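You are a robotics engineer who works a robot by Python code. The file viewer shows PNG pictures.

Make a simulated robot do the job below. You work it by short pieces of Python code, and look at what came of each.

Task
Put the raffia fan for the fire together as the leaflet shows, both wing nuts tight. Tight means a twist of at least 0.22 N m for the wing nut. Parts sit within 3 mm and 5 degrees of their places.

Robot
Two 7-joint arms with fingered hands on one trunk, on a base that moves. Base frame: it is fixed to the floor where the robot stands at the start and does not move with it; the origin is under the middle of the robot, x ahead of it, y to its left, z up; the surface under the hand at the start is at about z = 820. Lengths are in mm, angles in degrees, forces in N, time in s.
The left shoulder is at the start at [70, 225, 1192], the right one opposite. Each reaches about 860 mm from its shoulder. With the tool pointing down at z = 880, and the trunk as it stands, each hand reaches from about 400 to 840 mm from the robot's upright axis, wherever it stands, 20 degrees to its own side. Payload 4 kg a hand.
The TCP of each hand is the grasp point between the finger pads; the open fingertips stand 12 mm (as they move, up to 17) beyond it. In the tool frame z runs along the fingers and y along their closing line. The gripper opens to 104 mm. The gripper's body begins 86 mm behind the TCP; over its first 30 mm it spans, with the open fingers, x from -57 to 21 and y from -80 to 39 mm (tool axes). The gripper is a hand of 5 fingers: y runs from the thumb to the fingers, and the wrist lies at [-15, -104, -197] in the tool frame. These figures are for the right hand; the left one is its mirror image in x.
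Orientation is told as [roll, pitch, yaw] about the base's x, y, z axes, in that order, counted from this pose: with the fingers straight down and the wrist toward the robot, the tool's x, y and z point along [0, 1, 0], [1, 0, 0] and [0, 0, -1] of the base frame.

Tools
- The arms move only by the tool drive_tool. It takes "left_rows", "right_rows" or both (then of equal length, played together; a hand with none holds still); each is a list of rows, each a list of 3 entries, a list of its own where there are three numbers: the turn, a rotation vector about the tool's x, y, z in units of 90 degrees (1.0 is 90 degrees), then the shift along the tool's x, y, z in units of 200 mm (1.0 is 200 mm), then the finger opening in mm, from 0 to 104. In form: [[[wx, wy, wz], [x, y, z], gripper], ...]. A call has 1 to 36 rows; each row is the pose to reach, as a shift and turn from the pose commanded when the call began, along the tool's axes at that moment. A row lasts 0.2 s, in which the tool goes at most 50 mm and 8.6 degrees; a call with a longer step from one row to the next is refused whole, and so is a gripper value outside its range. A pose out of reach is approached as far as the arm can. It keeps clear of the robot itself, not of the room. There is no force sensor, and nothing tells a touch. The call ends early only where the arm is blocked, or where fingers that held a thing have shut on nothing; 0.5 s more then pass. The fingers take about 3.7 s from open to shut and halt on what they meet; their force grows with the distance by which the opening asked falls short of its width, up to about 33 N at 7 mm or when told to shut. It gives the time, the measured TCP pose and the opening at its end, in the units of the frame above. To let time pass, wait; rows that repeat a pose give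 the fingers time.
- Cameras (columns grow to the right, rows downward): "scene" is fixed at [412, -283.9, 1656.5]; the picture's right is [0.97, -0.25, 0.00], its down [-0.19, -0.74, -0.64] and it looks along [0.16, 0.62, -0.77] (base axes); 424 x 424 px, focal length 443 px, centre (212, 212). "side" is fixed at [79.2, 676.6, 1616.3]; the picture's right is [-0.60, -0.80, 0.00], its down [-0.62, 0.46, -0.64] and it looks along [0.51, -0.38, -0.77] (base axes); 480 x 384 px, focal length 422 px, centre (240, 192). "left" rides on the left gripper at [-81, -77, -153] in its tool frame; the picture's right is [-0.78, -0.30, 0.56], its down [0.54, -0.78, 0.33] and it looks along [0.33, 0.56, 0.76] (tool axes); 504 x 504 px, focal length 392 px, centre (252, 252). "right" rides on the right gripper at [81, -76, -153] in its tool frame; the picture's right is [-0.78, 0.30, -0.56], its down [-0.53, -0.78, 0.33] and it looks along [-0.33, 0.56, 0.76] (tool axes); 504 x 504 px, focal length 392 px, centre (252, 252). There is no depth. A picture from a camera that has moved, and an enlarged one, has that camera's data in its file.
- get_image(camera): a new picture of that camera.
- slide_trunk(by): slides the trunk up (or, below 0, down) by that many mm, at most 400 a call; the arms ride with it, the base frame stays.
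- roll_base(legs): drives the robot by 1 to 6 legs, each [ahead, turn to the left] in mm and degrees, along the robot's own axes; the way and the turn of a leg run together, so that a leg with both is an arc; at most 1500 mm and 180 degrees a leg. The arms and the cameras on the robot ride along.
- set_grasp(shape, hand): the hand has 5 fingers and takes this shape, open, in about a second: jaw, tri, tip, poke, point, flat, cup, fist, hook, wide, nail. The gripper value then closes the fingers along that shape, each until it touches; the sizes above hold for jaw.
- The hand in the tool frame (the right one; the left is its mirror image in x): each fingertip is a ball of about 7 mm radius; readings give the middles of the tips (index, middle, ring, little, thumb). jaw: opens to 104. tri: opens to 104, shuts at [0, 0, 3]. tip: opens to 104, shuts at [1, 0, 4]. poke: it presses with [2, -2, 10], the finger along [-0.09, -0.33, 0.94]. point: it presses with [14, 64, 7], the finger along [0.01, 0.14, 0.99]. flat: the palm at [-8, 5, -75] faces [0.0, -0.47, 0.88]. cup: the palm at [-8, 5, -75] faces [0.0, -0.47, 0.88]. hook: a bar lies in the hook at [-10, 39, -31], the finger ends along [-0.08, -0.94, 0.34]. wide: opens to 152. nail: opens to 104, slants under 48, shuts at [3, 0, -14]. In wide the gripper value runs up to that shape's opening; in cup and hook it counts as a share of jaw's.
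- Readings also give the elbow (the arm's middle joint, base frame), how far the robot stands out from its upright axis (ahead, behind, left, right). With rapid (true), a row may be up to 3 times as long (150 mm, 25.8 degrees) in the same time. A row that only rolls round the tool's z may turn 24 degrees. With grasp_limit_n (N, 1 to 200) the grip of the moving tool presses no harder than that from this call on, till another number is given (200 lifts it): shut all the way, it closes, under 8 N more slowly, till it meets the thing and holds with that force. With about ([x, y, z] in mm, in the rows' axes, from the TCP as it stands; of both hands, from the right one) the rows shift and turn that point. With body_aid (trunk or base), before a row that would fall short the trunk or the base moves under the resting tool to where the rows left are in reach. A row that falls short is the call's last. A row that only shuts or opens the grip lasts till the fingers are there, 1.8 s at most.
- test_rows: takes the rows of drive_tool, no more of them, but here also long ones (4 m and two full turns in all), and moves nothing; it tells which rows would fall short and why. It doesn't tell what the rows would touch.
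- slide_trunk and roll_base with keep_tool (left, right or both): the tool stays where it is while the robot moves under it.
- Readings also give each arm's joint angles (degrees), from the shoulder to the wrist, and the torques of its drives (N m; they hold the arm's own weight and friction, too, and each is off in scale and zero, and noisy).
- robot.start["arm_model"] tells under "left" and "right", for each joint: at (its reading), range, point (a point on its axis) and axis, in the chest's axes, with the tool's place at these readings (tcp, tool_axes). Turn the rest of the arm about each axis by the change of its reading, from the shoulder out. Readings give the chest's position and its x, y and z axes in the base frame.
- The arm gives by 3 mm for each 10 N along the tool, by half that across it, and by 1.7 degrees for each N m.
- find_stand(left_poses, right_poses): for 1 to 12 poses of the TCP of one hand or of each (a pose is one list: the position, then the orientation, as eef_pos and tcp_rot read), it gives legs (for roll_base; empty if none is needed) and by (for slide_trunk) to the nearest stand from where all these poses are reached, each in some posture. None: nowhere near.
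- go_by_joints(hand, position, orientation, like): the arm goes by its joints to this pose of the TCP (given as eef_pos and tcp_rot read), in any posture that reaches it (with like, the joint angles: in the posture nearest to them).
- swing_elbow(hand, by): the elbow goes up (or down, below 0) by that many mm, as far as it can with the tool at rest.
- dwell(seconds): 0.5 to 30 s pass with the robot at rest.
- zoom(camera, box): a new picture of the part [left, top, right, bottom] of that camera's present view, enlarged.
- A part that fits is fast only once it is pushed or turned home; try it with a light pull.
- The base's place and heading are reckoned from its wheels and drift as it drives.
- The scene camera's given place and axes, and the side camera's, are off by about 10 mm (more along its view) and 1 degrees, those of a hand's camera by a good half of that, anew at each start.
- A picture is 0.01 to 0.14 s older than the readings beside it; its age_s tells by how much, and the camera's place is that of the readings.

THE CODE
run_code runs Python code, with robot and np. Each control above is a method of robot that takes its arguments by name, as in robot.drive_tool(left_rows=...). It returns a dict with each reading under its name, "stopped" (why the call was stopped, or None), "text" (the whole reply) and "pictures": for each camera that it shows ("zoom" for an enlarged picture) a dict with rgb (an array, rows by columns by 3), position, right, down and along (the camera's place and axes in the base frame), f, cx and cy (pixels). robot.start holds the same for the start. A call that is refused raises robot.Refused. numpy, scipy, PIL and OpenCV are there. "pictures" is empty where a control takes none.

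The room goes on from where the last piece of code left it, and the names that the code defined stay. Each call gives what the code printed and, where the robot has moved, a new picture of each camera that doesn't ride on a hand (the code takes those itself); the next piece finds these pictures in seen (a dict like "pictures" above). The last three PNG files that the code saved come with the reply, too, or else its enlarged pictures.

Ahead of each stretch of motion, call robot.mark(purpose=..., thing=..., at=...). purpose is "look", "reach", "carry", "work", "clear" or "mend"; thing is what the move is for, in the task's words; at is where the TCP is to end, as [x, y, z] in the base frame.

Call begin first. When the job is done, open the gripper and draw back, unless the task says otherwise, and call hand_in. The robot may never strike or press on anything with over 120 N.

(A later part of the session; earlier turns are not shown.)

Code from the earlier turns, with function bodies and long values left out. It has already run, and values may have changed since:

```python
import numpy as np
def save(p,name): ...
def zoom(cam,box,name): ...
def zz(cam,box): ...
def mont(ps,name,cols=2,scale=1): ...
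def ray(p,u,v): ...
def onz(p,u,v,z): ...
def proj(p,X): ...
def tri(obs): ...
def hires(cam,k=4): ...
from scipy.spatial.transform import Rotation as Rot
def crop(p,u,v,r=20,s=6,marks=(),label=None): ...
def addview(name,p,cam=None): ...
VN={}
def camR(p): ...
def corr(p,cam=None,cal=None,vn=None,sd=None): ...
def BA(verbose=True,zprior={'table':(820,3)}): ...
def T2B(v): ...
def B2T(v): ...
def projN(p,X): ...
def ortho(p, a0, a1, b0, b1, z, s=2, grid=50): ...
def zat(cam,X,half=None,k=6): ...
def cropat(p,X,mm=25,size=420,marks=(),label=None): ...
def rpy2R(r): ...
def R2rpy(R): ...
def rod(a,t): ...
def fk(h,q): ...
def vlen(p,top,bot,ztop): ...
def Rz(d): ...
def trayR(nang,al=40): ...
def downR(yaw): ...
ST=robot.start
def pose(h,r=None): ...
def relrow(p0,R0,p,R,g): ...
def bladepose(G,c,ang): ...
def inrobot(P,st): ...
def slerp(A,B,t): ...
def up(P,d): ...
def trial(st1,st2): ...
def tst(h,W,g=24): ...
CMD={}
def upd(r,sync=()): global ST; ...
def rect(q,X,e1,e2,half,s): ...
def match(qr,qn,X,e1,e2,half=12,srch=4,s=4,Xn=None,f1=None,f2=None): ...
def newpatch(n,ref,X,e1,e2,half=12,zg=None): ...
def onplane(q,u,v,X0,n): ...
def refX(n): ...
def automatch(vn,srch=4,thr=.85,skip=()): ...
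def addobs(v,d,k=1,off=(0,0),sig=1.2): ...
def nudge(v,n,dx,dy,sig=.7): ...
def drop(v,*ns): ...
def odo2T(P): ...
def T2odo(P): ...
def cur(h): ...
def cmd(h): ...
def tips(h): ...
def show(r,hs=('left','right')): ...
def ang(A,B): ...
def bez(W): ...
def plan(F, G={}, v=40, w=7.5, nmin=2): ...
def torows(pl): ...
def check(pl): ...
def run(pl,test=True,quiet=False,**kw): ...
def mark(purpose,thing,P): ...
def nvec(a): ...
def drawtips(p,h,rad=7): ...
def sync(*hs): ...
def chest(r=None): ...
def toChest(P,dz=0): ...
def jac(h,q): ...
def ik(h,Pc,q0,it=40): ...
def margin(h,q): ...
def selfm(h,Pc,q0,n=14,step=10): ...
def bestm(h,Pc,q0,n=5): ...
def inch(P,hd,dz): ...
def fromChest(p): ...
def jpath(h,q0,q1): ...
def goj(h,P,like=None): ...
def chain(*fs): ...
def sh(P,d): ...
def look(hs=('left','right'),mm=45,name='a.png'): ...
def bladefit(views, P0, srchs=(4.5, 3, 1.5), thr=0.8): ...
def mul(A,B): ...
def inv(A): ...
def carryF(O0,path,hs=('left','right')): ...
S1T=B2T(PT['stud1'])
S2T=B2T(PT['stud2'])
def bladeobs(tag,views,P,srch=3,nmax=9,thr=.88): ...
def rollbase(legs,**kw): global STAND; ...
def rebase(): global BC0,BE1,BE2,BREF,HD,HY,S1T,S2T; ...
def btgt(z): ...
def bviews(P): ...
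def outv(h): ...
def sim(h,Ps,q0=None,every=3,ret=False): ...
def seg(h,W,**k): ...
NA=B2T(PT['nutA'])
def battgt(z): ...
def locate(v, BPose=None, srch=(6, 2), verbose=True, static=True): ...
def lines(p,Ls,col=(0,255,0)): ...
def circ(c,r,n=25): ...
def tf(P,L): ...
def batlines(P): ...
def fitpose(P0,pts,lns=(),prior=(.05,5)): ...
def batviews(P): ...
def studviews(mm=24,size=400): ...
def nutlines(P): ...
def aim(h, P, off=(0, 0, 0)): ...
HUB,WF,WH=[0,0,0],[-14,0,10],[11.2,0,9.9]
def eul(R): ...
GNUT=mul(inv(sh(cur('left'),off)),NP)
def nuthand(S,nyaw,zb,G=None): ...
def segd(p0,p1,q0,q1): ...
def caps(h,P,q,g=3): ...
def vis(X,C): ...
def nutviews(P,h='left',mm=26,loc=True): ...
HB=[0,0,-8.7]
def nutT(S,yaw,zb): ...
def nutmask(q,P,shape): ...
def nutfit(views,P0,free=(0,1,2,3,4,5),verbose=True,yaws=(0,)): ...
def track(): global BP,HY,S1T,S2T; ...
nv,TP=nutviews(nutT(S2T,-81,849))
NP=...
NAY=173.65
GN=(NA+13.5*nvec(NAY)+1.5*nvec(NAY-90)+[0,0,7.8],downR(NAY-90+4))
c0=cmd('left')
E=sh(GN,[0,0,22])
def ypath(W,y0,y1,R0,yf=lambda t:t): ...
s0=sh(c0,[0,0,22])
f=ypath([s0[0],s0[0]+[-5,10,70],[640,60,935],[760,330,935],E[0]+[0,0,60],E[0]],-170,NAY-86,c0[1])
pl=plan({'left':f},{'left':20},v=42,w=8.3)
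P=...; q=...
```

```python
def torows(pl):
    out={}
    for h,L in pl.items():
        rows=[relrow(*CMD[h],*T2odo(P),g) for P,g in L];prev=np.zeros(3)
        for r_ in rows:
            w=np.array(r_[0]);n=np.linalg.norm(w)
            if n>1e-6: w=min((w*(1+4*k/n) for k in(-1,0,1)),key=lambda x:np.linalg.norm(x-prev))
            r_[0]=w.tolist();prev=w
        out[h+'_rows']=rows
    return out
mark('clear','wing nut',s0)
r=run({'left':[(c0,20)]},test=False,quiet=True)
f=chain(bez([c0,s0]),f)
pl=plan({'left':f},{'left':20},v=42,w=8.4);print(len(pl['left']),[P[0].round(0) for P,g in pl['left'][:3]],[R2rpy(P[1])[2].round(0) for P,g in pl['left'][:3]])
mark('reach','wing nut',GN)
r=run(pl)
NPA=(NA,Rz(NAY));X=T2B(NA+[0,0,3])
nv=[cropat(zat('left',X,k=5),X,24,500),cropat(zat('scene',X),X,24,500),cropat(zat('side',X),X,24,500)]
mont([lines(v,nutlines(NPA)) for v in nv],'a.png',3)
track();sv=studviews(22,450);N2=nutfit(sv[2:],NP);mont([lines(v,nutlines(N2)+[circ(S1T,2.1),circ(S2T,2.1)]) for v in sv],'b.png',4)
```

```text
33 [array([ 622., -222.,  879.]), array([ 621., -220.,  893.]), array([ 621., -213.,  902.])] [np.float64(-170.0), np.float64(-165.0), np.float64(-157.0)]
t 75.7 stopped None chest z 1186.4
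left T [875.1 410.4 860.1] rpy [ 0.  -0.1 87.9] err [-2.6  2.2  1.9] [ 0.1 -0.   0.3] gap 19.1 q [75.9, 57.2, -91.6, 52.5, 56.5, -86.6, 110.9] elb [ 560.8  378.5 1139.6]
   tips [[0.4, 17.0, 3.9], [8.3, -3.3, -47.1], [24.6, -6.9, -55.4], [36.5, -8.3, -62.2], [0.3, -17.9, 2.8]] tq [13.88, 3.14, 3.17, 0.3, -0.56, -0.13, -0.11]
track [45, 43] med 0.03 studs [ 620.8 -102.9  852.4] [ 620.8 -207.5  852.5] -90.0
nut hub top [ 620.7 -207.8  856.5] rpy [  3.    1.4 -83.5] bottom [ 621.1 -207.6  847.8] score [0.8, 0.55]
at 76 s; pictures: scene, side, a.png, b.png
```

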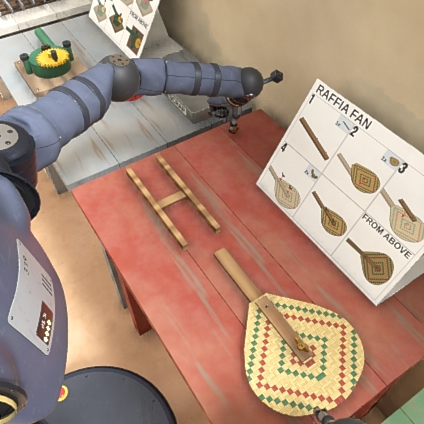

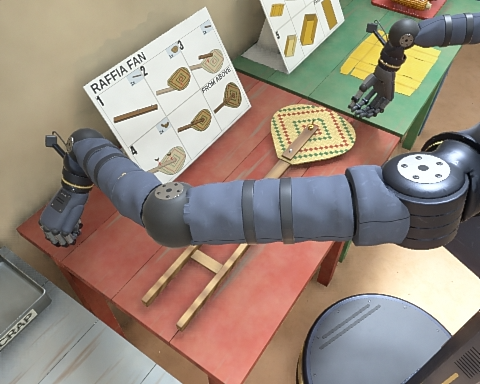

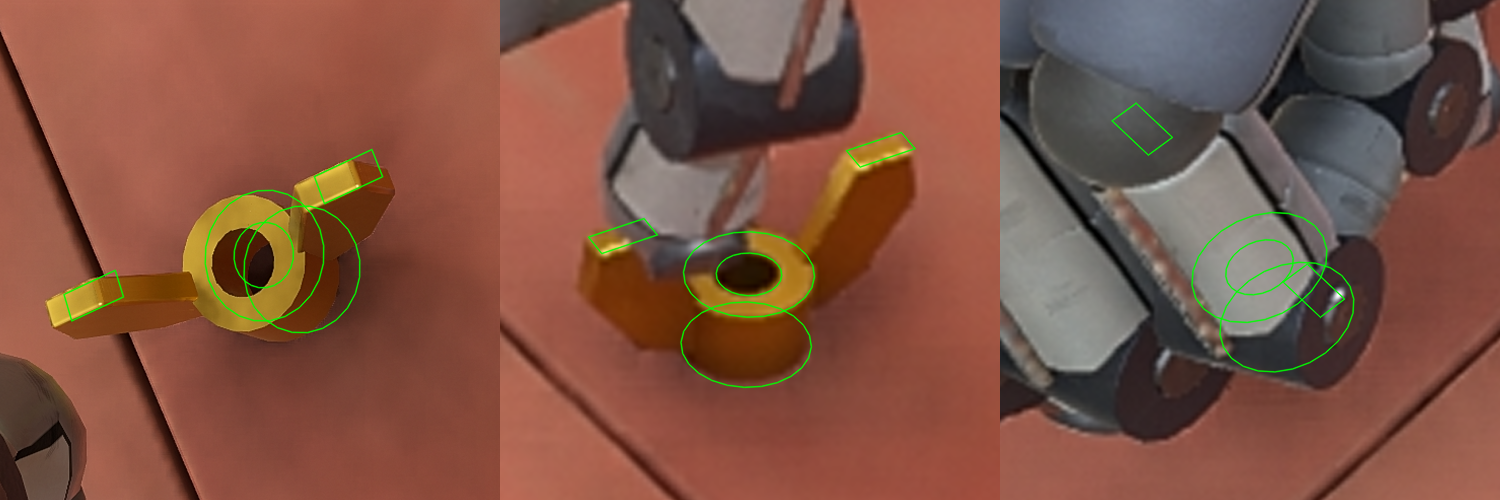

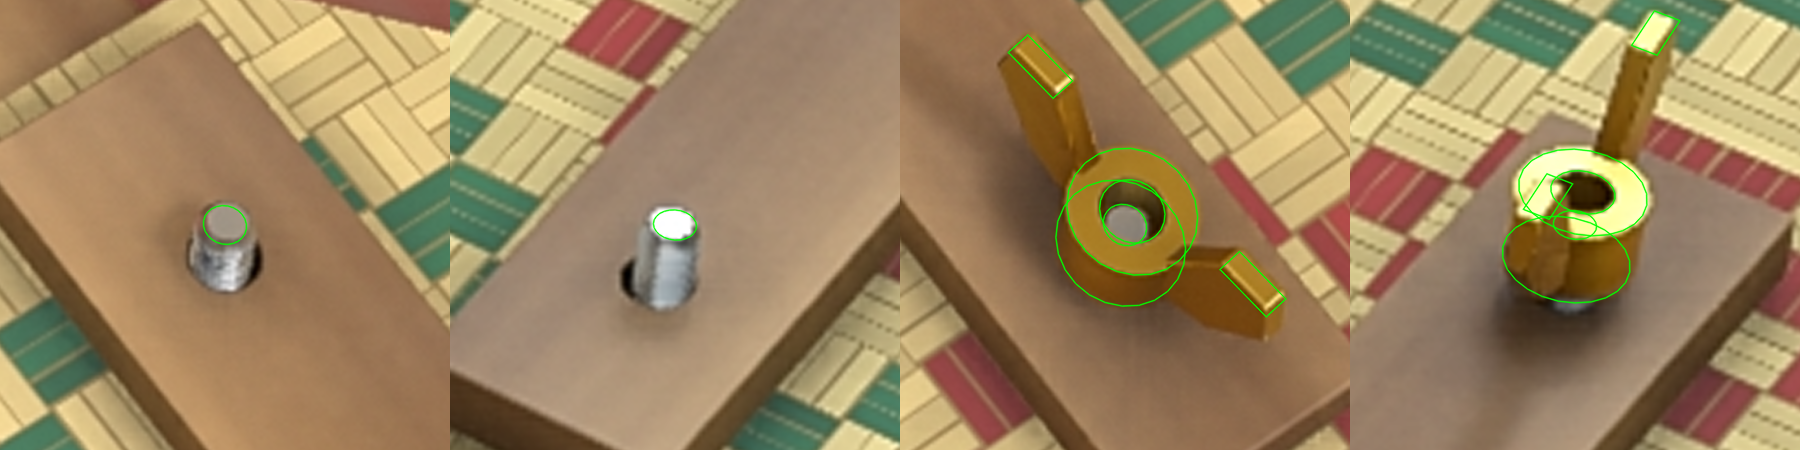

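```python
off=NA-B2T(onz(corr(nv[0]),243,262.5,NA[2]));print(off)
G=aim('left',sh(GN,[0,0,1]),off*.85);c0=cmd('left')
r=run(plan({'left':bez([c0,sh(G,[0,0,14]),G])},v=9));print(tips('left')[[0,4]],GN[0])
d=cur('left')[0]+off-GN[0];print(d)
if np.abs(d).max()<2:
    r=run({'left':[(G,0)]},test=False,grasp_limit_n=10)
X=T2B(NA+[0,0,3]+4*nvec(NAY));nv=[cropat(zat('left',X,k=4),X,28,500),cropat(zat('scene',X),X,28,500),cropat(zat('side',X),X,28,500)]
mont(nv,'a.png',3)
```

```text
[ 2.2 -0.4  0. ]
t 77.1 stopped None chest z 1186.4
left T [874.9 409.2 836.5] rpy [ 0.1 -0.2 87.8] err [-3.4  2.9  1.2] [0.3 0.1 0.4] gap 19.1 q [73.2, 55.3, -91.3, 49.4, 56.5, -83.9, 111.2] elb [ 563.6  367.6 1126.1]
   tips [[0.4, 17.0, 3.9], [8.3, -3.3, -47.1], [24.6, -6.9, -55.4], [36.5, -8.3, -62.2], [0.3, -17.9, 2.8]] tq [14.0, 3.31, 3.19, -0.15, -0.49, -0.15, -0.07]
[[875.2 426.2 832.7]
 [873.9 391.3 833.6]] [877.7 408.1 836.2]
[-0.5  0.6  0.3]
t 78.6 stopped None chest z 1186.4
left T [874.9 409.4 836.6] rpy [ 0.1 -0.2 87.8] err [-3.5  3.1  1.3] [0.3 0.1 0.4] gap 0.1 q [73.3, 55.3, -91.3, 49.5, 56.5, -83.9, 111.3] elb [ 564.4  370.9 1126.5]
   tips [[-1.0, 5.6, 3.4], [9.4, -4.1, -51.5], [24.9, -7.0, -59.9], [36.5, -8.1, -65.9], [-0.1, -5.2, 2.4]] tq [14.44, 3.43, 3.18, 0.22, -0.54, -0.2, -0.12]
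at 79 s; pictures: scene, side, a.png
```

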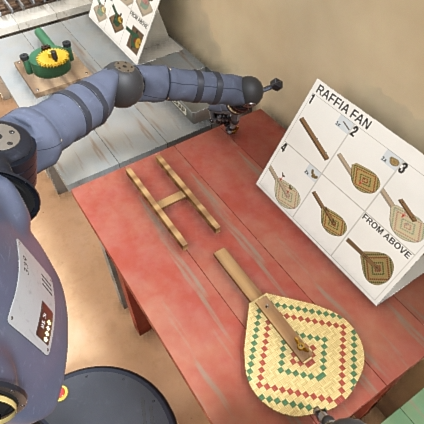

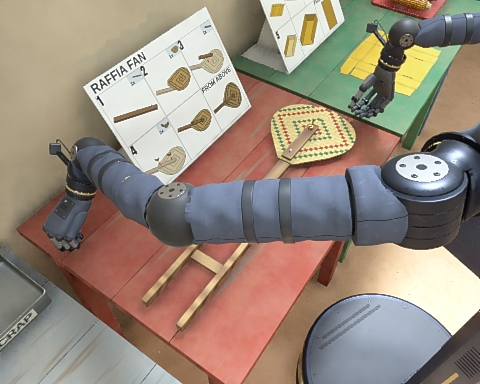

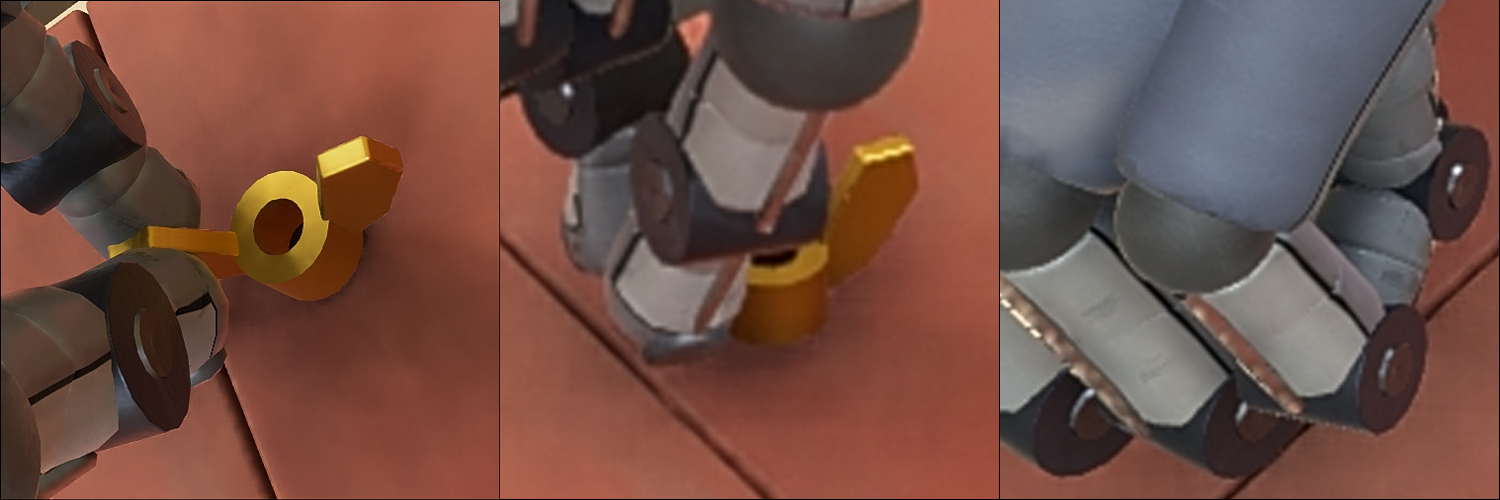

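```python
nv[0]['name']='tmp';VN['tmp']=np.concatenate([[0,0,0],T2B(off)])
NP=fitpose(NPA,[(nv[0],HUB,(278.5,226.5)),(nv[0],WF,(343,157)),(nv[0],WH,(149,237)),(nv[0],HB,(313,248)),(nv[1],WF,(383,149)),(nv[1],HUB,(272,252))],prior=(.3,10));print(NP[0],eul(NP[1]))
GNUT=mul(inv(sh(cur('left'),off)),NP);print(GNUT[0])
A=nuthand(S1T,65,859);c0=cmd('left');A=sh(A,[1,-1.5,1.5])
pl=plan({'left':bez([c0,sh(c0,[0,0,70]),(np.array([740,310,925.]),slerp(c0,A,.75)[1]),(np.array([650,80,925.]),A[1]),sh(A,[0,15,45]),A])},v=40,w=8)
q=sim('left',[P for P,g in pl['left']],every=4);print(vis(S1T+[0,0,10],caps('left',A,q)))
mark('carry','wing nut',nuthand(S1T,65,848))
r=run(pl)
NP=mul(cur('left'),GNUT);nv,TP=nutviews(NP);NP=nutfit(nv[:2],NP)
mont([lines(v,nutlines(NP)+[circ(S1T,2.1)]) for v in nv]+nv,'a.png',3)
```

```text
res [-0.21, 0.04, -0.14, -0.16, -0.07, -0.03, 0.05, -0.1, 0.31, 0.01, 0.01, 0.3]
[891.6 407.6 827.2] [  5.8  -1.1 170.2]
[-14.5  -0.8   9.3]
   3 [ 78.  72. -93.  86.  50. -84. 107.] m 31 min 29 el [ 514.  437. 1161.] e 0.000
   7 [ 79.  81. -94. 115.  41. -77.  97.] m 29 min 29 el [ 471.  471. 1172.] e 0.000
   11 [ 78.  75. -95. 132.  34. -75.  92.] m 12 min 12 el [ 500.  449. 1164.] e 0.000
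   15 [ 77.  49. -96. 131.  31. -83.  95.] m 13 min 10 el [ 584.  334. 1134.] e 0.000
   18 [ 74.  36. -97. 122.  27. -85.  98.] m 22 min 10 el [ 603.  261. 1108.] e 0.000
{'scene': ('th2', 10), 'side': ('fa', -25)}
t 82.8 stopped None chest z 1188.7
left T [624.9 -89.5 876.2] rpy [ -1.5  -5.7 -17.2] err [-1.3  0.8 -1.9] [ 0.3 -0.   0.2] gap 0.1 q [73.4, 35.6, -97.2, 122.0, 26.6, -86.1, 98.0] elb [ 600.7  263.1 1106. ]
   tips [[-1.0, 5.6, 3.4], [8.4, -1.9, -59.0], [25.0, -3.7, -66.1], [36.9, -5.7, -69.5], [-1.7, -6.7, 2.4]] tq [13.21, -0.83, 5.04, 2.9, -0.68, -0.1, -0.06]
locate 17 8 med 0.02 [-0.03, 0.2, 0.11] [-0.8 -1.4  0.9]
nut hub top [ 621.4 -105.6  868.8] rpy [-3.4  0.2 77.7] bottom [ 621.9 -105.7  860.1] score [0.87, 0.8]
at 83 s; pictures: scene, side, a.png
```

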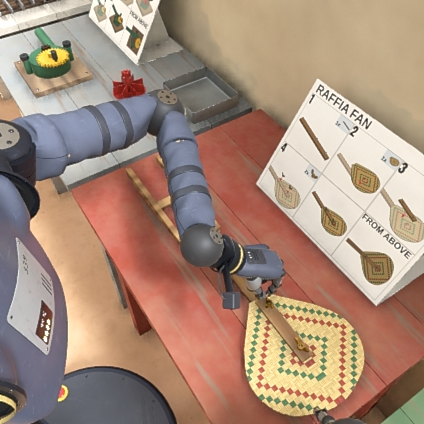

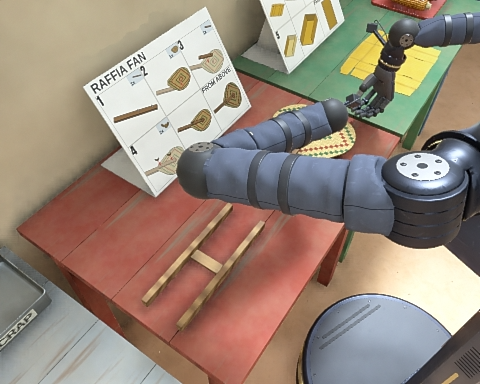

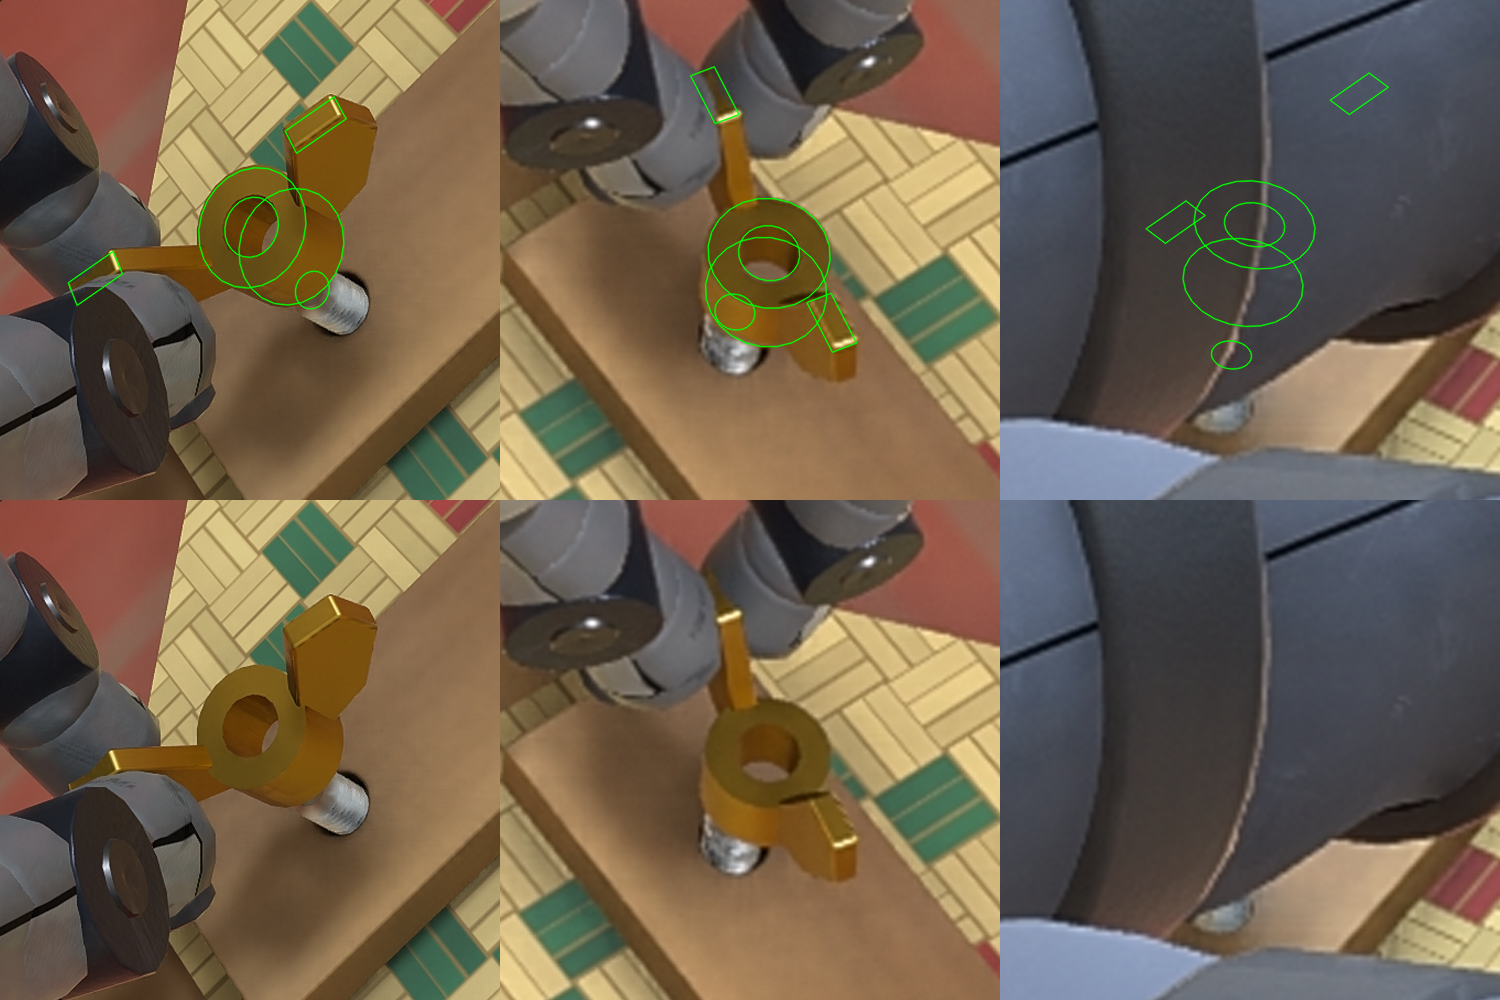

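```python
NP=fitpose(NP,[(nv[0],HUB,(250.5,226)),(nv[0],WF,(314,122)),(nv[0],WH,(113,262)),(nv[0],HB,(289,246)),(nv[1],WF,(331,321)),(nv[1],HUB,(268,253)),(nv[1],WH,(229,116)),(nv[1],HB,(264,289))],prior=(.3,10));print(NP[0],eul(NP[1]))
tgt=nutT(S1T,eul(NP[1])[2],853.8)
r=run(plan(carryF(NP,bez([NP,sh(tgt,[0,0,2.5]),tgt]),('left',)),v=4,w=3))
nv,TP=nutviews(tgt);NP=nutfit(nv[:2],tgt);print(S1T)
mont([lines(v,nutlines(tgt)+[circ(S1T,2.1)]) for v in nv[:2]]+nv[:2],'a.png',2)
```

```text
res [-0.09, -0.01, 0.01, 0.09, 0.07, -0.13, 0.02, 0.02, 0.06, 0.05, 0.04, -0.16, -0.15, -0.04, 0.01, 0.15]
[ 621.1 -105.7  869.6] [-2.6 -0.  77.3]
t 83.8 stopped None chest z 1188.7
left T [626.1 -86.7 869. ] rpy [ -1.8  -3.2 -17. ] err [-0.1  0.9 -1.9] [ 0.2 -0.1  0.4] gap 0.1 q [72.9, 36.2, -96.6, 120.8, 28.9, -84.2, 96.7] elb [ 599.7  265.2 1105.7]
   tips [[-1.0, 5.6, 3.4], [8.4, -1.9, -59.0], [25.0, -3.7, -66.1], [36.9, -5.7, -69.5], [-2.4, -5.7, 2.9]] tq [13.49, -0.27, 5.5, 2.37, -0.56, 0.06, -0.13]
locate 17 9 med 0.02 [0.06, 0.06, -0.02] [ 1.2 -0.8  0.4]
nut hub top [ 621.1 -102.7  862.6] rpy [-0.7  0.9 75.8] bottom [ 621.1 -102.8  853.9] score [0.89, 0.81]
[ 620.8 -102.9  852.4]
at 84 s; pictures: scene, side, a.png
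```

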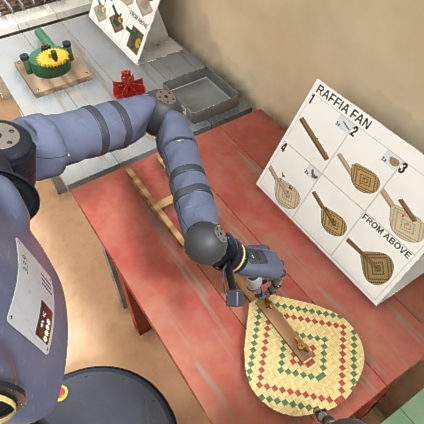

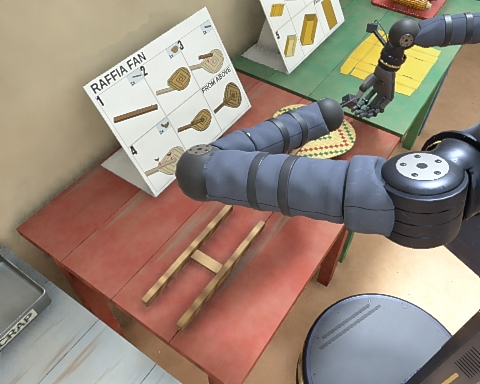

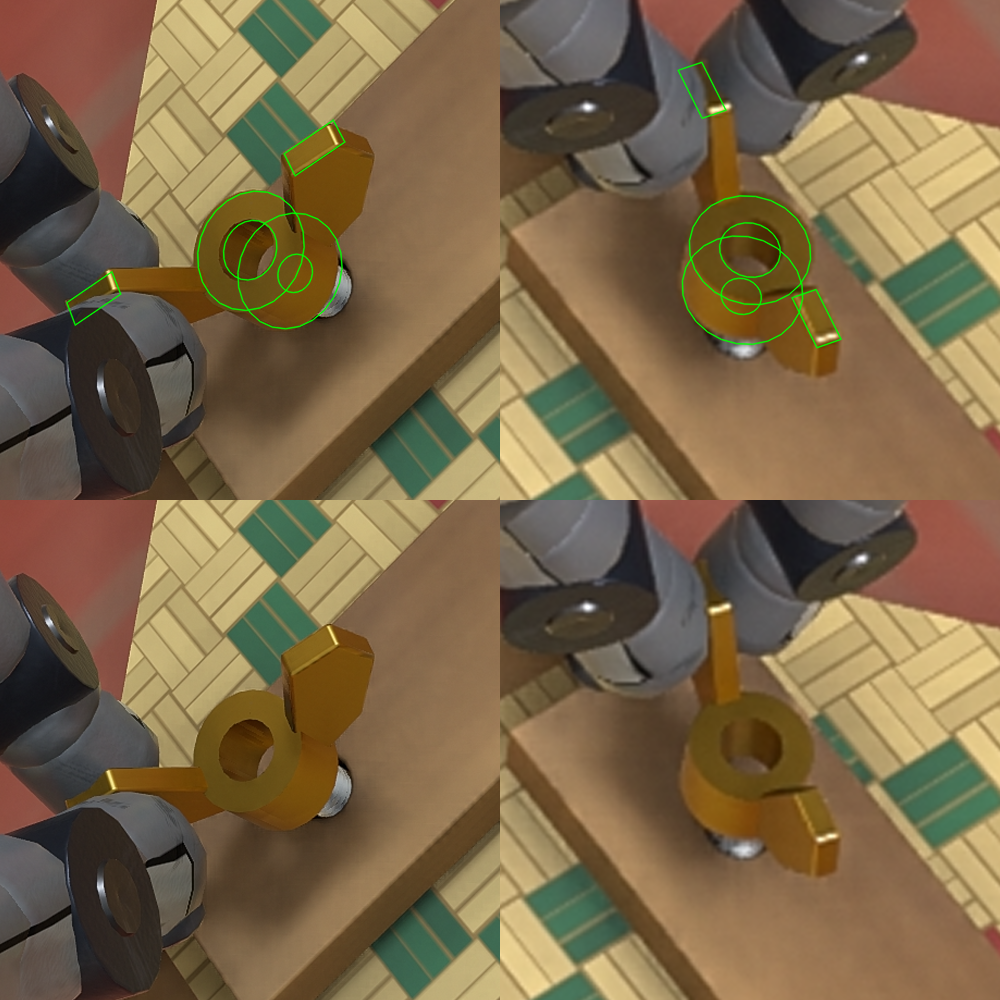

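```python
y0=eul(NP[1])[2];GC=mul(inv(nutT(S1T+[.2,.1,0],y0,853.9)),cmd('left'));AX=S1T.copy()
r=run({'left':[(mul(nutT(AX,y0,z),GC),0) for z in(852,849.5,847.5,846.3)]});track()
tgt=nutT(S1T,y0,848);nv,TP=nutviews(tgt);NP=nutfit(nv[:2],tgt);print(S1T)
mont([lines(v,nutlines(tgt)+[circ(S1T,2.1)]) for v in nv[:2]]+nv[:2],'a.png',2)
```

```text
t 84.9 stopped None chest z 1188.5
left T [625.2 -86.6 863.3] rpy [ -2.   -3.4 -17. ] err [-0.8  1.1 -0. ] [-0.  -0.2  0.4] gap 0.1 q [73.2, 36.0, -98.1, 120.4, 28.2, -83.4, 97.9] elb [ 596.2  266.9 1105.1]
   tips [[-1.0, 5.6, 3.4], [8.4, -1.9, -59.0], [25.0, -3.7, -66.1], [36.9, -5.7, -69.5], [-0.4, -6.9, 2.6]] tq [12.14, 0.32, 3.83, 3.05, 0.06, 0.13, -0.18]
track [45, 12] med 0.04 studs [ 620.7 -102.7  852.4] [ 620.7 -207.3  852.5] -90.0
locate 17 9 med 0.02 [0.07, 0.06, 0.02] [ 0.9 -0.6  0.7]
nut hub top [ 620.8 -102.7  856.8] rpy [-2.7  0.4 76.8] bottom [ 621.2 -102.8  848.1] score [0.83, 0.75]
[ 620.7 -102.7  852.4]
at 85 s; pictures: scene, side, a.png
```

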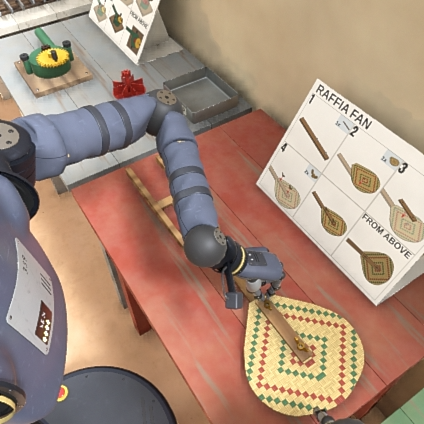

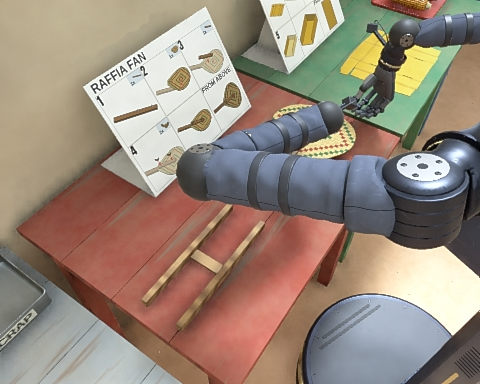

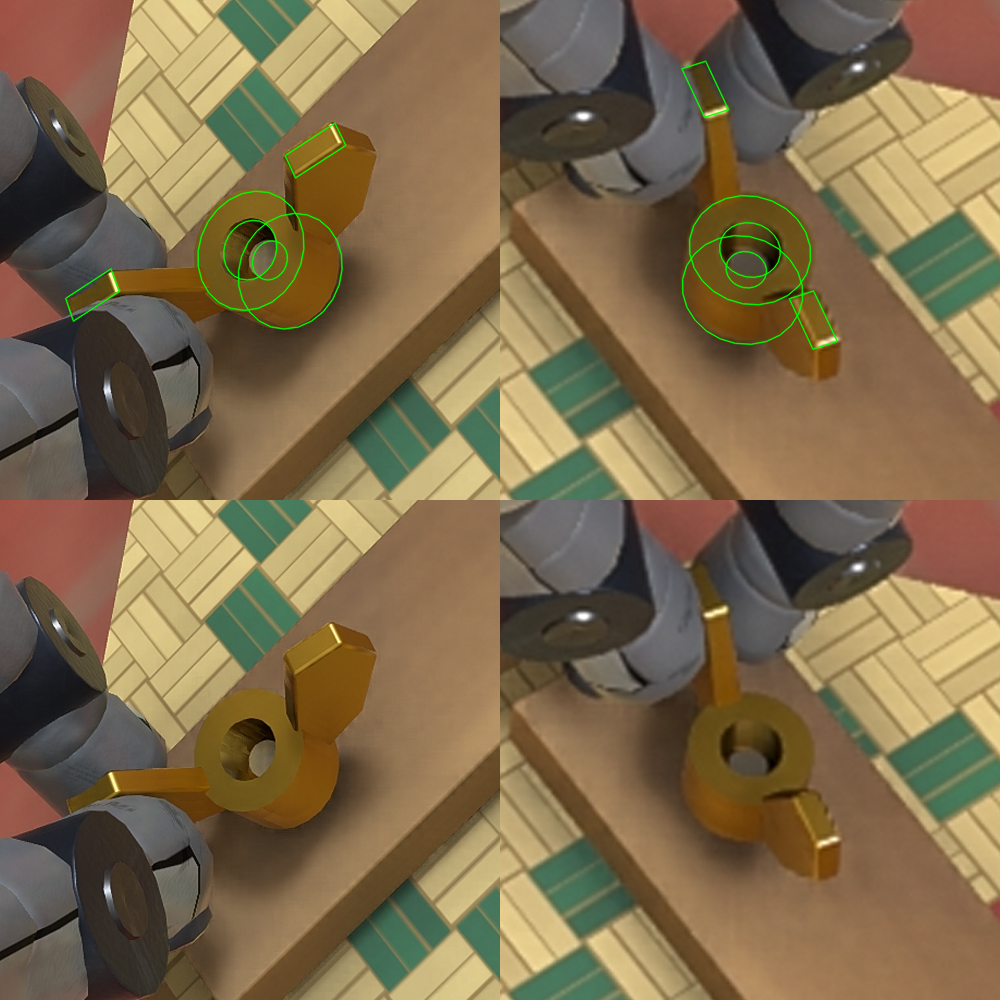

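```python
pl=plan({'left':lambda t:mul(nutT(AX,y0-130*t,846-1.8*min(1,t*1.5)),GC)},w=8)
mark('work','wing nut',pl['left'][-1][0])
r=run(pl);track()
tgt=nutT(S1T,y0-130,847.3);nv,TP=nutviews(tgt);NP=nutfit(nv,tgt,yaws=range(-5,30,5));print(S1T)
mont([lines(v,nutlines(NP)+[circ(S1T,2.1)]) for v in nv]+nv,'a.png',3)
```

```text
t 88.8 stopped None chest z 1189.4
left T [ 629.9 -117.1  863.4] rpy [  -2.1   -3.  -146.6] err [ 0.7 -0.4  2.2] [ 0.2 -0.1  0.8] gap 0.1 q [79.2, 25.7, -96.7, 72.1, 125.5, -72.9, -88.0] elb [ 611.3  204.7 1133.3]
   tips [[-3.4, 5.2, 4.2], [8.4, -1.9, -59.0], [25.0, -3.7, -66.1], [36.9, -5.7, -69.5], [-0.2, -7.5, 3.1]] tq [14.11, 0.17, 3.48, 1.7, 0.55, -0.51, -0.01]
track [44, 18] med 0.05 studs [ 619.5 -103.7  852.4] [ 619.4 -208.3  852.5] -90.0
locate 11 0 med 0.04 [-0.1, -0.13, 0.05] [-1.4 -0.8 -0.2]
nut hub top [ 619.7 -103.8  855.8] rpy [  1.8  -1.1 -56.2] bottom [ 620.  -103.7  847.1] score [0.69, 0.51, 0.0]
[ 619.5 -103.7  852.4]
at 89 s; pictures: scene, side, a.png
```

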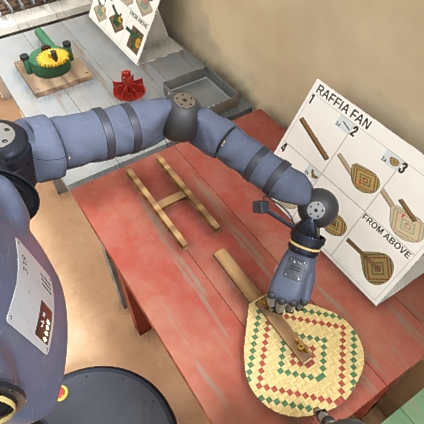

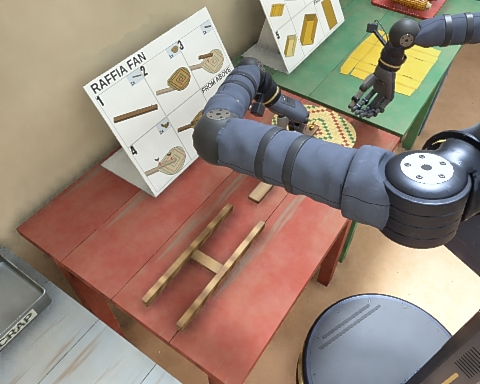

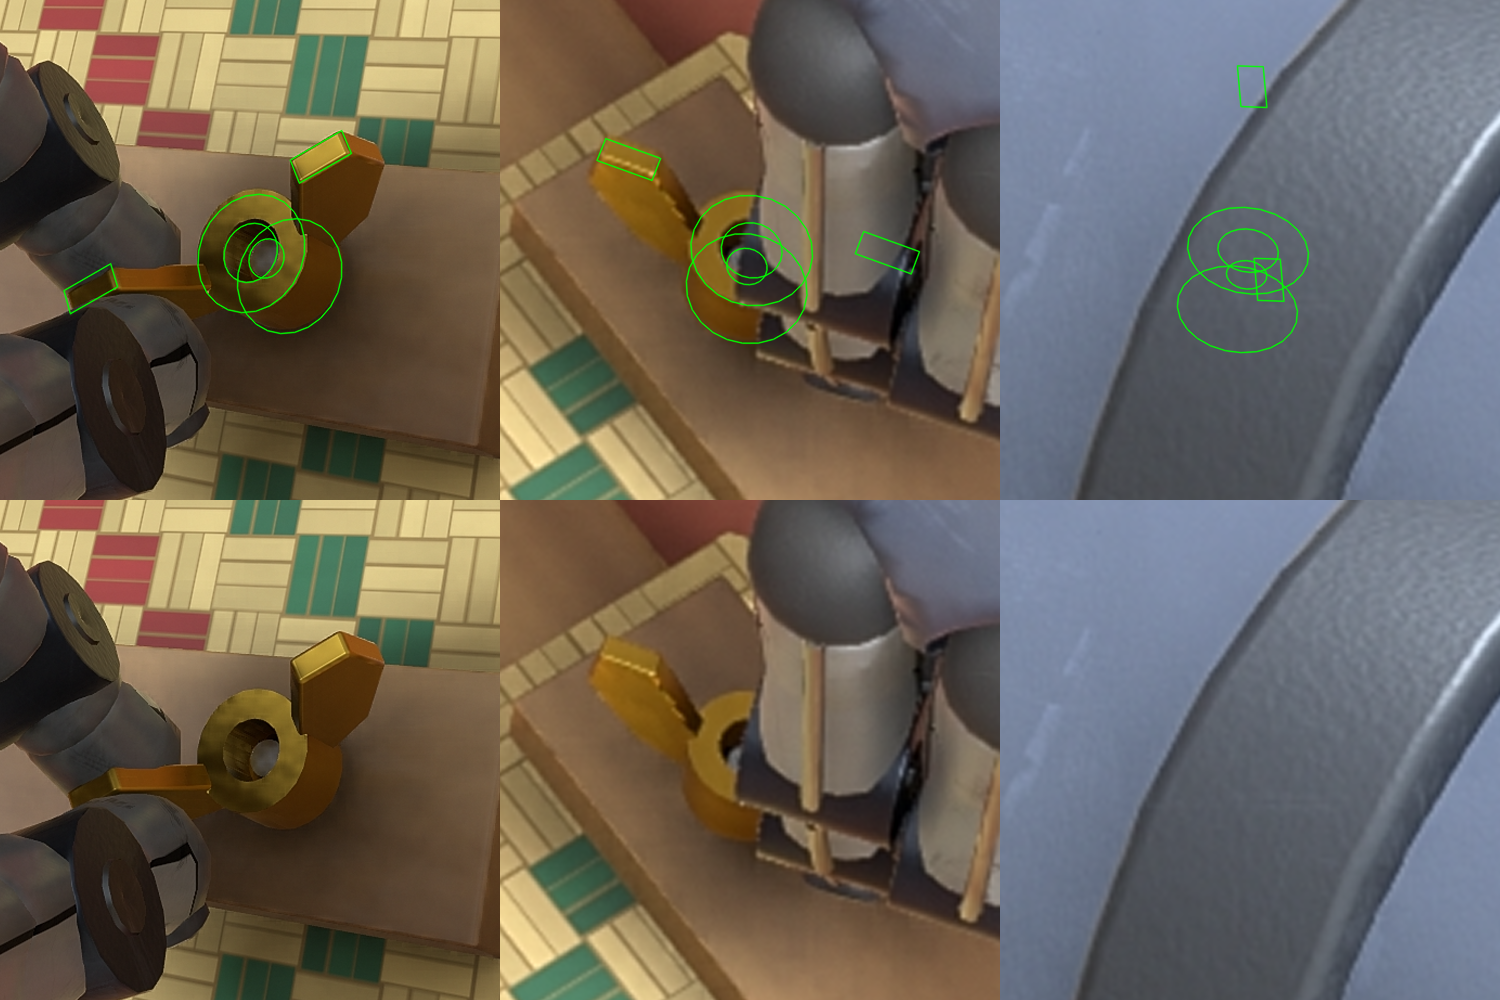

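```python
HOLD=(np.array([619.6,22,842.]),downR(-90))
qL,_=ik('left',toChest(HOLD),ST['left_joint angles']);CL=caps('left',HOLD,qL,20);print(qL)
def clear(C1,C2):
    d={(k1,k2):segd(a,b,c,e)-r1-r2 for k1,(a,b,r1) in C1.items() for k2,(c,e,r2) in C2.items()};k=min(d,key=d.get);return k,round(d[k])
for nm,S in(('s2',S2T),('s1',S1T)):
    A=(S+[0,0,11],downR(-120));q0=sim('right',seg('right',[cur('right'),A]),every=0)
    for ys in(range(-120,-281,-10),range(-120,101,10)):
        q=q0
        for y in ys:
            P=(S+[0,0,11],downR(y));q,e=ik('right',toChest(P),q);C=caps('right',P,q,16)
            if y%20==0: print(nm,y,q.round(0),round(margin('right',q)),clear(C,CL),vis(S+[0,0,5],C)['scene'])
```

```text
[  86.1   62.  -113.9  113.8   92.   -30.6  -24.1]
   8 [  83.   -2. -104.   64. -100.  111.  -15.] m 4 min 4 el [ 436. -311. 1142.] e 0.000
s2 -120 [  83.   -2. -104.   64. -100.  111.  -15.] 4 (('wr', 'back'), 99) ('fa', -26)
s2 -140 [  80.   -5. -100.   53.  -94.  114.   -3.] 1 (('wr', 'back'), 110) ('fa', -28)
s2 -160 [ 78.  -6. -95.  44. -89. 115.  10.] 0 (('wr', 'back'), 127) ('fa', -33)
s2 -180 [ 77.  -5. -90.  39. -84. 114.  25.] 1 (('fing', 'back'), 135) ('fa', -46)
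s2 -200 [ 75.  -1. -85.  40. -79. 110.  43.] 5 (('fing', 'back'), 131) ('fa', -29)
s2 -220 [ 73.   5. -81.  47. -75. 103.  62.] 12 (('fing', 'back'), 134) ('fa', 0)
s2 -240 [ 71.  12. -78.  57. -73.  92.  81.] 23 (('fing', 'back'), 143) ('th2', 7)
s2 -260 [ 69.  20. -76.  68. -75.  80. 100.] 35 (('back', 'back'), 153) ('th2', 6)
s2 -280 [ 67.  26. -76.  79. -80.  67. 122.] 48 (('ix', 'ix'), 156) ('th2', 6)
s2 -120 [  83.   -2. -104.   64. -100.  111.  -15.] 4 (('wr', 'back'), 99) ('fa', -26)
s2 -100 [  85.    1. -107.   75. -106.  106.  -26.] 9 (('wr', 'back'), 95) ('fa', -24)
s2 -80 [  88.    4. -111.   86. -113.   99.  -37.] 16 (('wr', 'back'), 104) ('fa', -21)
s2 -60 [  91.    9. -114.   95. -121.   90.  -49.] 25 (('cam', 'back'), 91) ('fa', -15)
s2 -40 [  93.   14. -117.  102. -129.   78.  -61.] 30 (('cam', 'back'), 90) ('fa', -9)
s2 -20 [  95.   19. -120.  106. -134.   64.  -76.] 27 (('cam', 'back'), 109) ('back', -7)
s2 0 [  98.   23. -123.  107. -136.   48.  -93.] 24 (('cam', 'back'), 142) ('wr', -27)
s2 20 [ 102.   24. -129.  104. -129.   29. -114.] 18 (('ix', 'back'), 170) ('wr', -48)
s2 40 [ 116.    7. -155.   98. -103.   -7. -137.] -8 (('ix', 'back'), 164) ('wr', -23)
s2 60 [ 117.   -5. -170.   89. -117.  -32. -129.] -23 (('ix', 'back'), 158) ('fa', -48)
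s2 80 [ 114.   -9. -174.   79. -130.  -48. -130.] -27 (('ix', 'ix'), 156) ('fa', -40)
s2 100 [ 110.  -12. -175.   68. -141.  -62. -135.] -28 (('back', 'back'), 153) ('fa', -30)
   8 [  81.  -18. -104.   52.  -97.  113.  -11.] m 2 min 2 el [ 447. -221. 1135.] e 0.000
s1 -120 [  81.  -18. -104.   52.  -97.  113.  -11.] 2 (('wr', 'back'), 16) ('fa', -15)
s1 -140 [  78.  -21. -100.   40.  -93.  115.    0.] 0 (('wr', 'back'), 25) ('fa', -12)
s1 -160 [ 77. -22. -95.  31. -88. 116.  13.] -1 (('wr', 'back'), 40) ('fa', -16)
s1 -180 [ 76. -20. -90.  28. -83. 113.  29.] 2 (('fing', 'back'), 33) ('fa', -33)
s1 -200 [ 74. -13. -85.  35. -79. 108.  49.] 7 (('fing', 'back'), 28) ('fa', -33)
s1 -220 [ 72.  -5. -80.  46. -76.  99.  70.] 16 (('fing', 'back'), 30) ('fa', 1)
s1 -240 [ 70.   3. -78.  58. -76.  88.  90.] 26 (('fing', 'back'), 39) ('th2', 7)
s1 -260 [ 67.  10. -77.  70. -80.  75. 111.] 33 (('back', 'back'), 49) ('th2', 6)
s1 -280 [ 66.  16. -79.  81. -88.  63. 135.] 37 (('ix', 'ix'), 53) ('br', -3)
s1 -120 [  81.  -18. -104.   52.  -97.  113.  -11.] 2 (('wr', 'back'), 16) ('fa', -15)
s1 -100 [  83.  -15. -107.   64. -103.  108.  -22.] 7 (('fa', 'wr'), 16) ('fa', -20)
s1 -80 [  87.  -11. -110.   76. -109.  102.  -33.] 12 (('wr', 'back'), 26) ('fa', -23)
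s1 -60 [  90.   -7. -113.   86. -116.   93.  -44.] 16 (('cam', 'wr'), 13) ('fa', -24)
s1 -40 [  93.   -3. -116.   95. -123.   83.  -55.] 20 (('cam', 'wr'), 12) ('fa', -20)
s1 -20 [  95.    2. -118.  101. -130.   71.  -68.] 25 (('cam', 'wr'), 39) ('fa', -16)
s1 0 [  97.    7. -121.  104. -134.   56.  -83.] 26 (('ix', 'back'), 70) ('fa', -17)
s1 20 [ 100.   10. -125.  103. -133.   38. -101.] 22 (('ix', 'back'), 65) ('fa', -31)
s1 40 [ 107.    7. -135.   98. -119.   15. -124.] 12 (('ix', 'back'), 60) ('fa', -39)
s1 60 [ 118.  -14. -161.   91. -110.  -23. -127.] -14 (('ix', 'back'), 55) ('fa', -40)
s1 80 [ 116.  -19. -167.   81. -124.  -41. -126.] -20 (('ix', 'ix'), 53) ('fa', -26)
s1 100 [ 112.  -21. -170.   70. -136.  -56. -129.] -23 (('back', 'back'), 49) ('fa', -19)
at 89 s; pictures: none, as the robot has not moved
```

```python
c0=cmd('left');cr=cmd('right')
RY=-235
ER=(S2T+[0,0,52]+27*nvec(RY+180),downR(RY))
def ypath2(W,R0,y0,y1,tf_=lambda t:t):
    pos=bez([(np.array(w,float),np.eye(3)) for w in W]);T=Rot.from_matrix(downR(y0).T@R0).as_rotvec()
    return lambda t:(pos(t)[0],downR(y0+(y1-y0)*t)@Rot.from_rotvec(T*(1-tf_(t))).as_matrix())
fr=ypath2([cr[0],cr[0]+[0,0,40],ER[0]+[0,-20,10],ER[0]],cr[1],-116,RY)
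H1=sh(HOLD,[0,0,10])
fl=bez([c0,sh(c0,[0,0,32]),sh(c0,[0,0,38]),sh(H1,[0,0,45]),H1])
pl=plan({'left':fl,'right':fr},{'left':20,'right':15},v=30,w=8.2)
sim('right',[P for P,g in pl['right']],every=4);sim('left',[P for P,g in pl['left']],every=0);print([P[0].round(0) for P,g in pl['left']][:8]);print(check(pl))
mark('clear','wing nut',sh(c0,[0,0,25]))
r=run({'left':[(sh(c0,[0,0,1.5]),20)]*2+[(sh(c0,[0,0,1.5]),20)]},test=False)
mark('reach','handle',HOLD)
r=run(pl);track()
sv=studviews(22,450)
N1=nutfit(sv[:2],nutT(S1T,-55,847.5),free=(2,5));N2=nutfit(sv[2:],nutT(S2T,-83,848),free=(2,5))
mont([lines(v,nutlines(N1)+nutlines(N2)+[circ(S1T,2.1),circ(S2T,2.1)]) for v in sv],'b.png',4)
```

```text
3 [  79.   46.  -90.  106. -101.   81.   -1.] m 34 min 34 el [ 260. -517. 1141.] e 0.000
   7 [ 82.  30. -89.  93. -93.  95.  31.] m 20 min 20 el [ 338. -467. 1147.] e 0.000
   11 [ 81.  16. -87.  69. -82. 102.  51.] m 13 min 13 el [ 392. -405. 1142.] e 0.000
   15 [ 78.   9. -82.  50. -72. 101.  69.] m 14 min 12 el [ 408. -373. 1126.] e 0.000
   17 [ 77.  10. -80.  49. -69.  99.  74.] m 16 min 12 el [ 405. -377. 1120.] e 0.000
   17 [  86.   63. -112.  115.   92.  -33.  -24.] m 29 min 29 el [ 549.  399. 1170.] e 0.000
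[array([ 629., -117.,  864.]), array([ 629., -116.,  869.]), array([ 629., -115.,  876.]), array([ 629., -113.,  881.]), array([ 629., -109.,  885.]), array([ 628., -103.,  888.]), array([628., -95., 890.]), array([627., -84., 891.])]
every row is in reach
t 89.8 stopped None chest z 1189.3
left T [ 628.  -115.4  862. ] rpy [  -2.3   -3.  -147.2] err [-1.1  1.3 -0.7] [ 0.4 -0.   0.2] gap 16.0 q [79.0, 25.7, -96.7, 72.2, 125.4, -73.2, -88.2] elb [ 608.1  204.2 1129.5]
   tips [[-2.1, 16.5, 4.2], [7.5, -3.4, -54.0], [25.2, -6.1, -63.6], [37.0, -6.1, -67.5], [-0.8, -16.8, 3.0]] tq [17.78, -0.16, 5.56, 1.58, 0.95, 0.02, -0.13]
t 94.0 stopped None chest z 1190.6
left T [616.8  23.9 851.1] rpy [ -0.1   0.1 -89.9] err [-2.8  1.9 -0.9] [0.1 0.1 0.1] gap 18.4 q [86.8, 62.8, -113.0, 114.9, 91.8, -32.1, -23.0] elb [ 547.3  401.  1173.6]
   tips [[-0.3, 16.3, 3.8], [8.6, -3.1, -46.8], [24.9, -7.4, -54.9], [35.5, -6.9, -61.9], [0.3, -18.5, 3.0]] tq [11.28, -0.39, 5.5, 1.73, 0.45, 0.73, -0.15]
right T [ 633.1 -227.2  905.1] rpy [  0.1   0.2 125.1] err [-1.8  3.3  0.6] [-0.2 -0.   0.1] gap 13.9 q [76.7, 10.1, -79.1, 50.0, -70.2, 99.2, 74.2] elb [ 401.4 -373.3 1117.2]
   tips [[5.5, 15.3, 4.9], [-11.5, 14.5, 4.1], [-26.4, 14.7, 0.6], [-41.9, 18.2, -12.1], [0.2, -15.8, 3.0]] tq [19.1, -0.15, 5.58, 2.44, 0.64, -0.02, 0.25]
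track [26, 38] med 0.05 studs [ 619.4 -103.7  852.4] [ 619.3 -208.3  852.5] -90.0
nut hub top [ 619.4 -103.7  856. ] rpy [  0.    0.  -56.8] bottom [ 619.4 -103.7  847.3] score [0.84, 0.45]
nut hub top [ 619.3 -208.3  855.8] rpy [  0.    0.  -84.3] bottom [ 619.3 -208.3  847.1] score [0.79, 0.42]
at 94 s; pictures: scene, side, b.png
```

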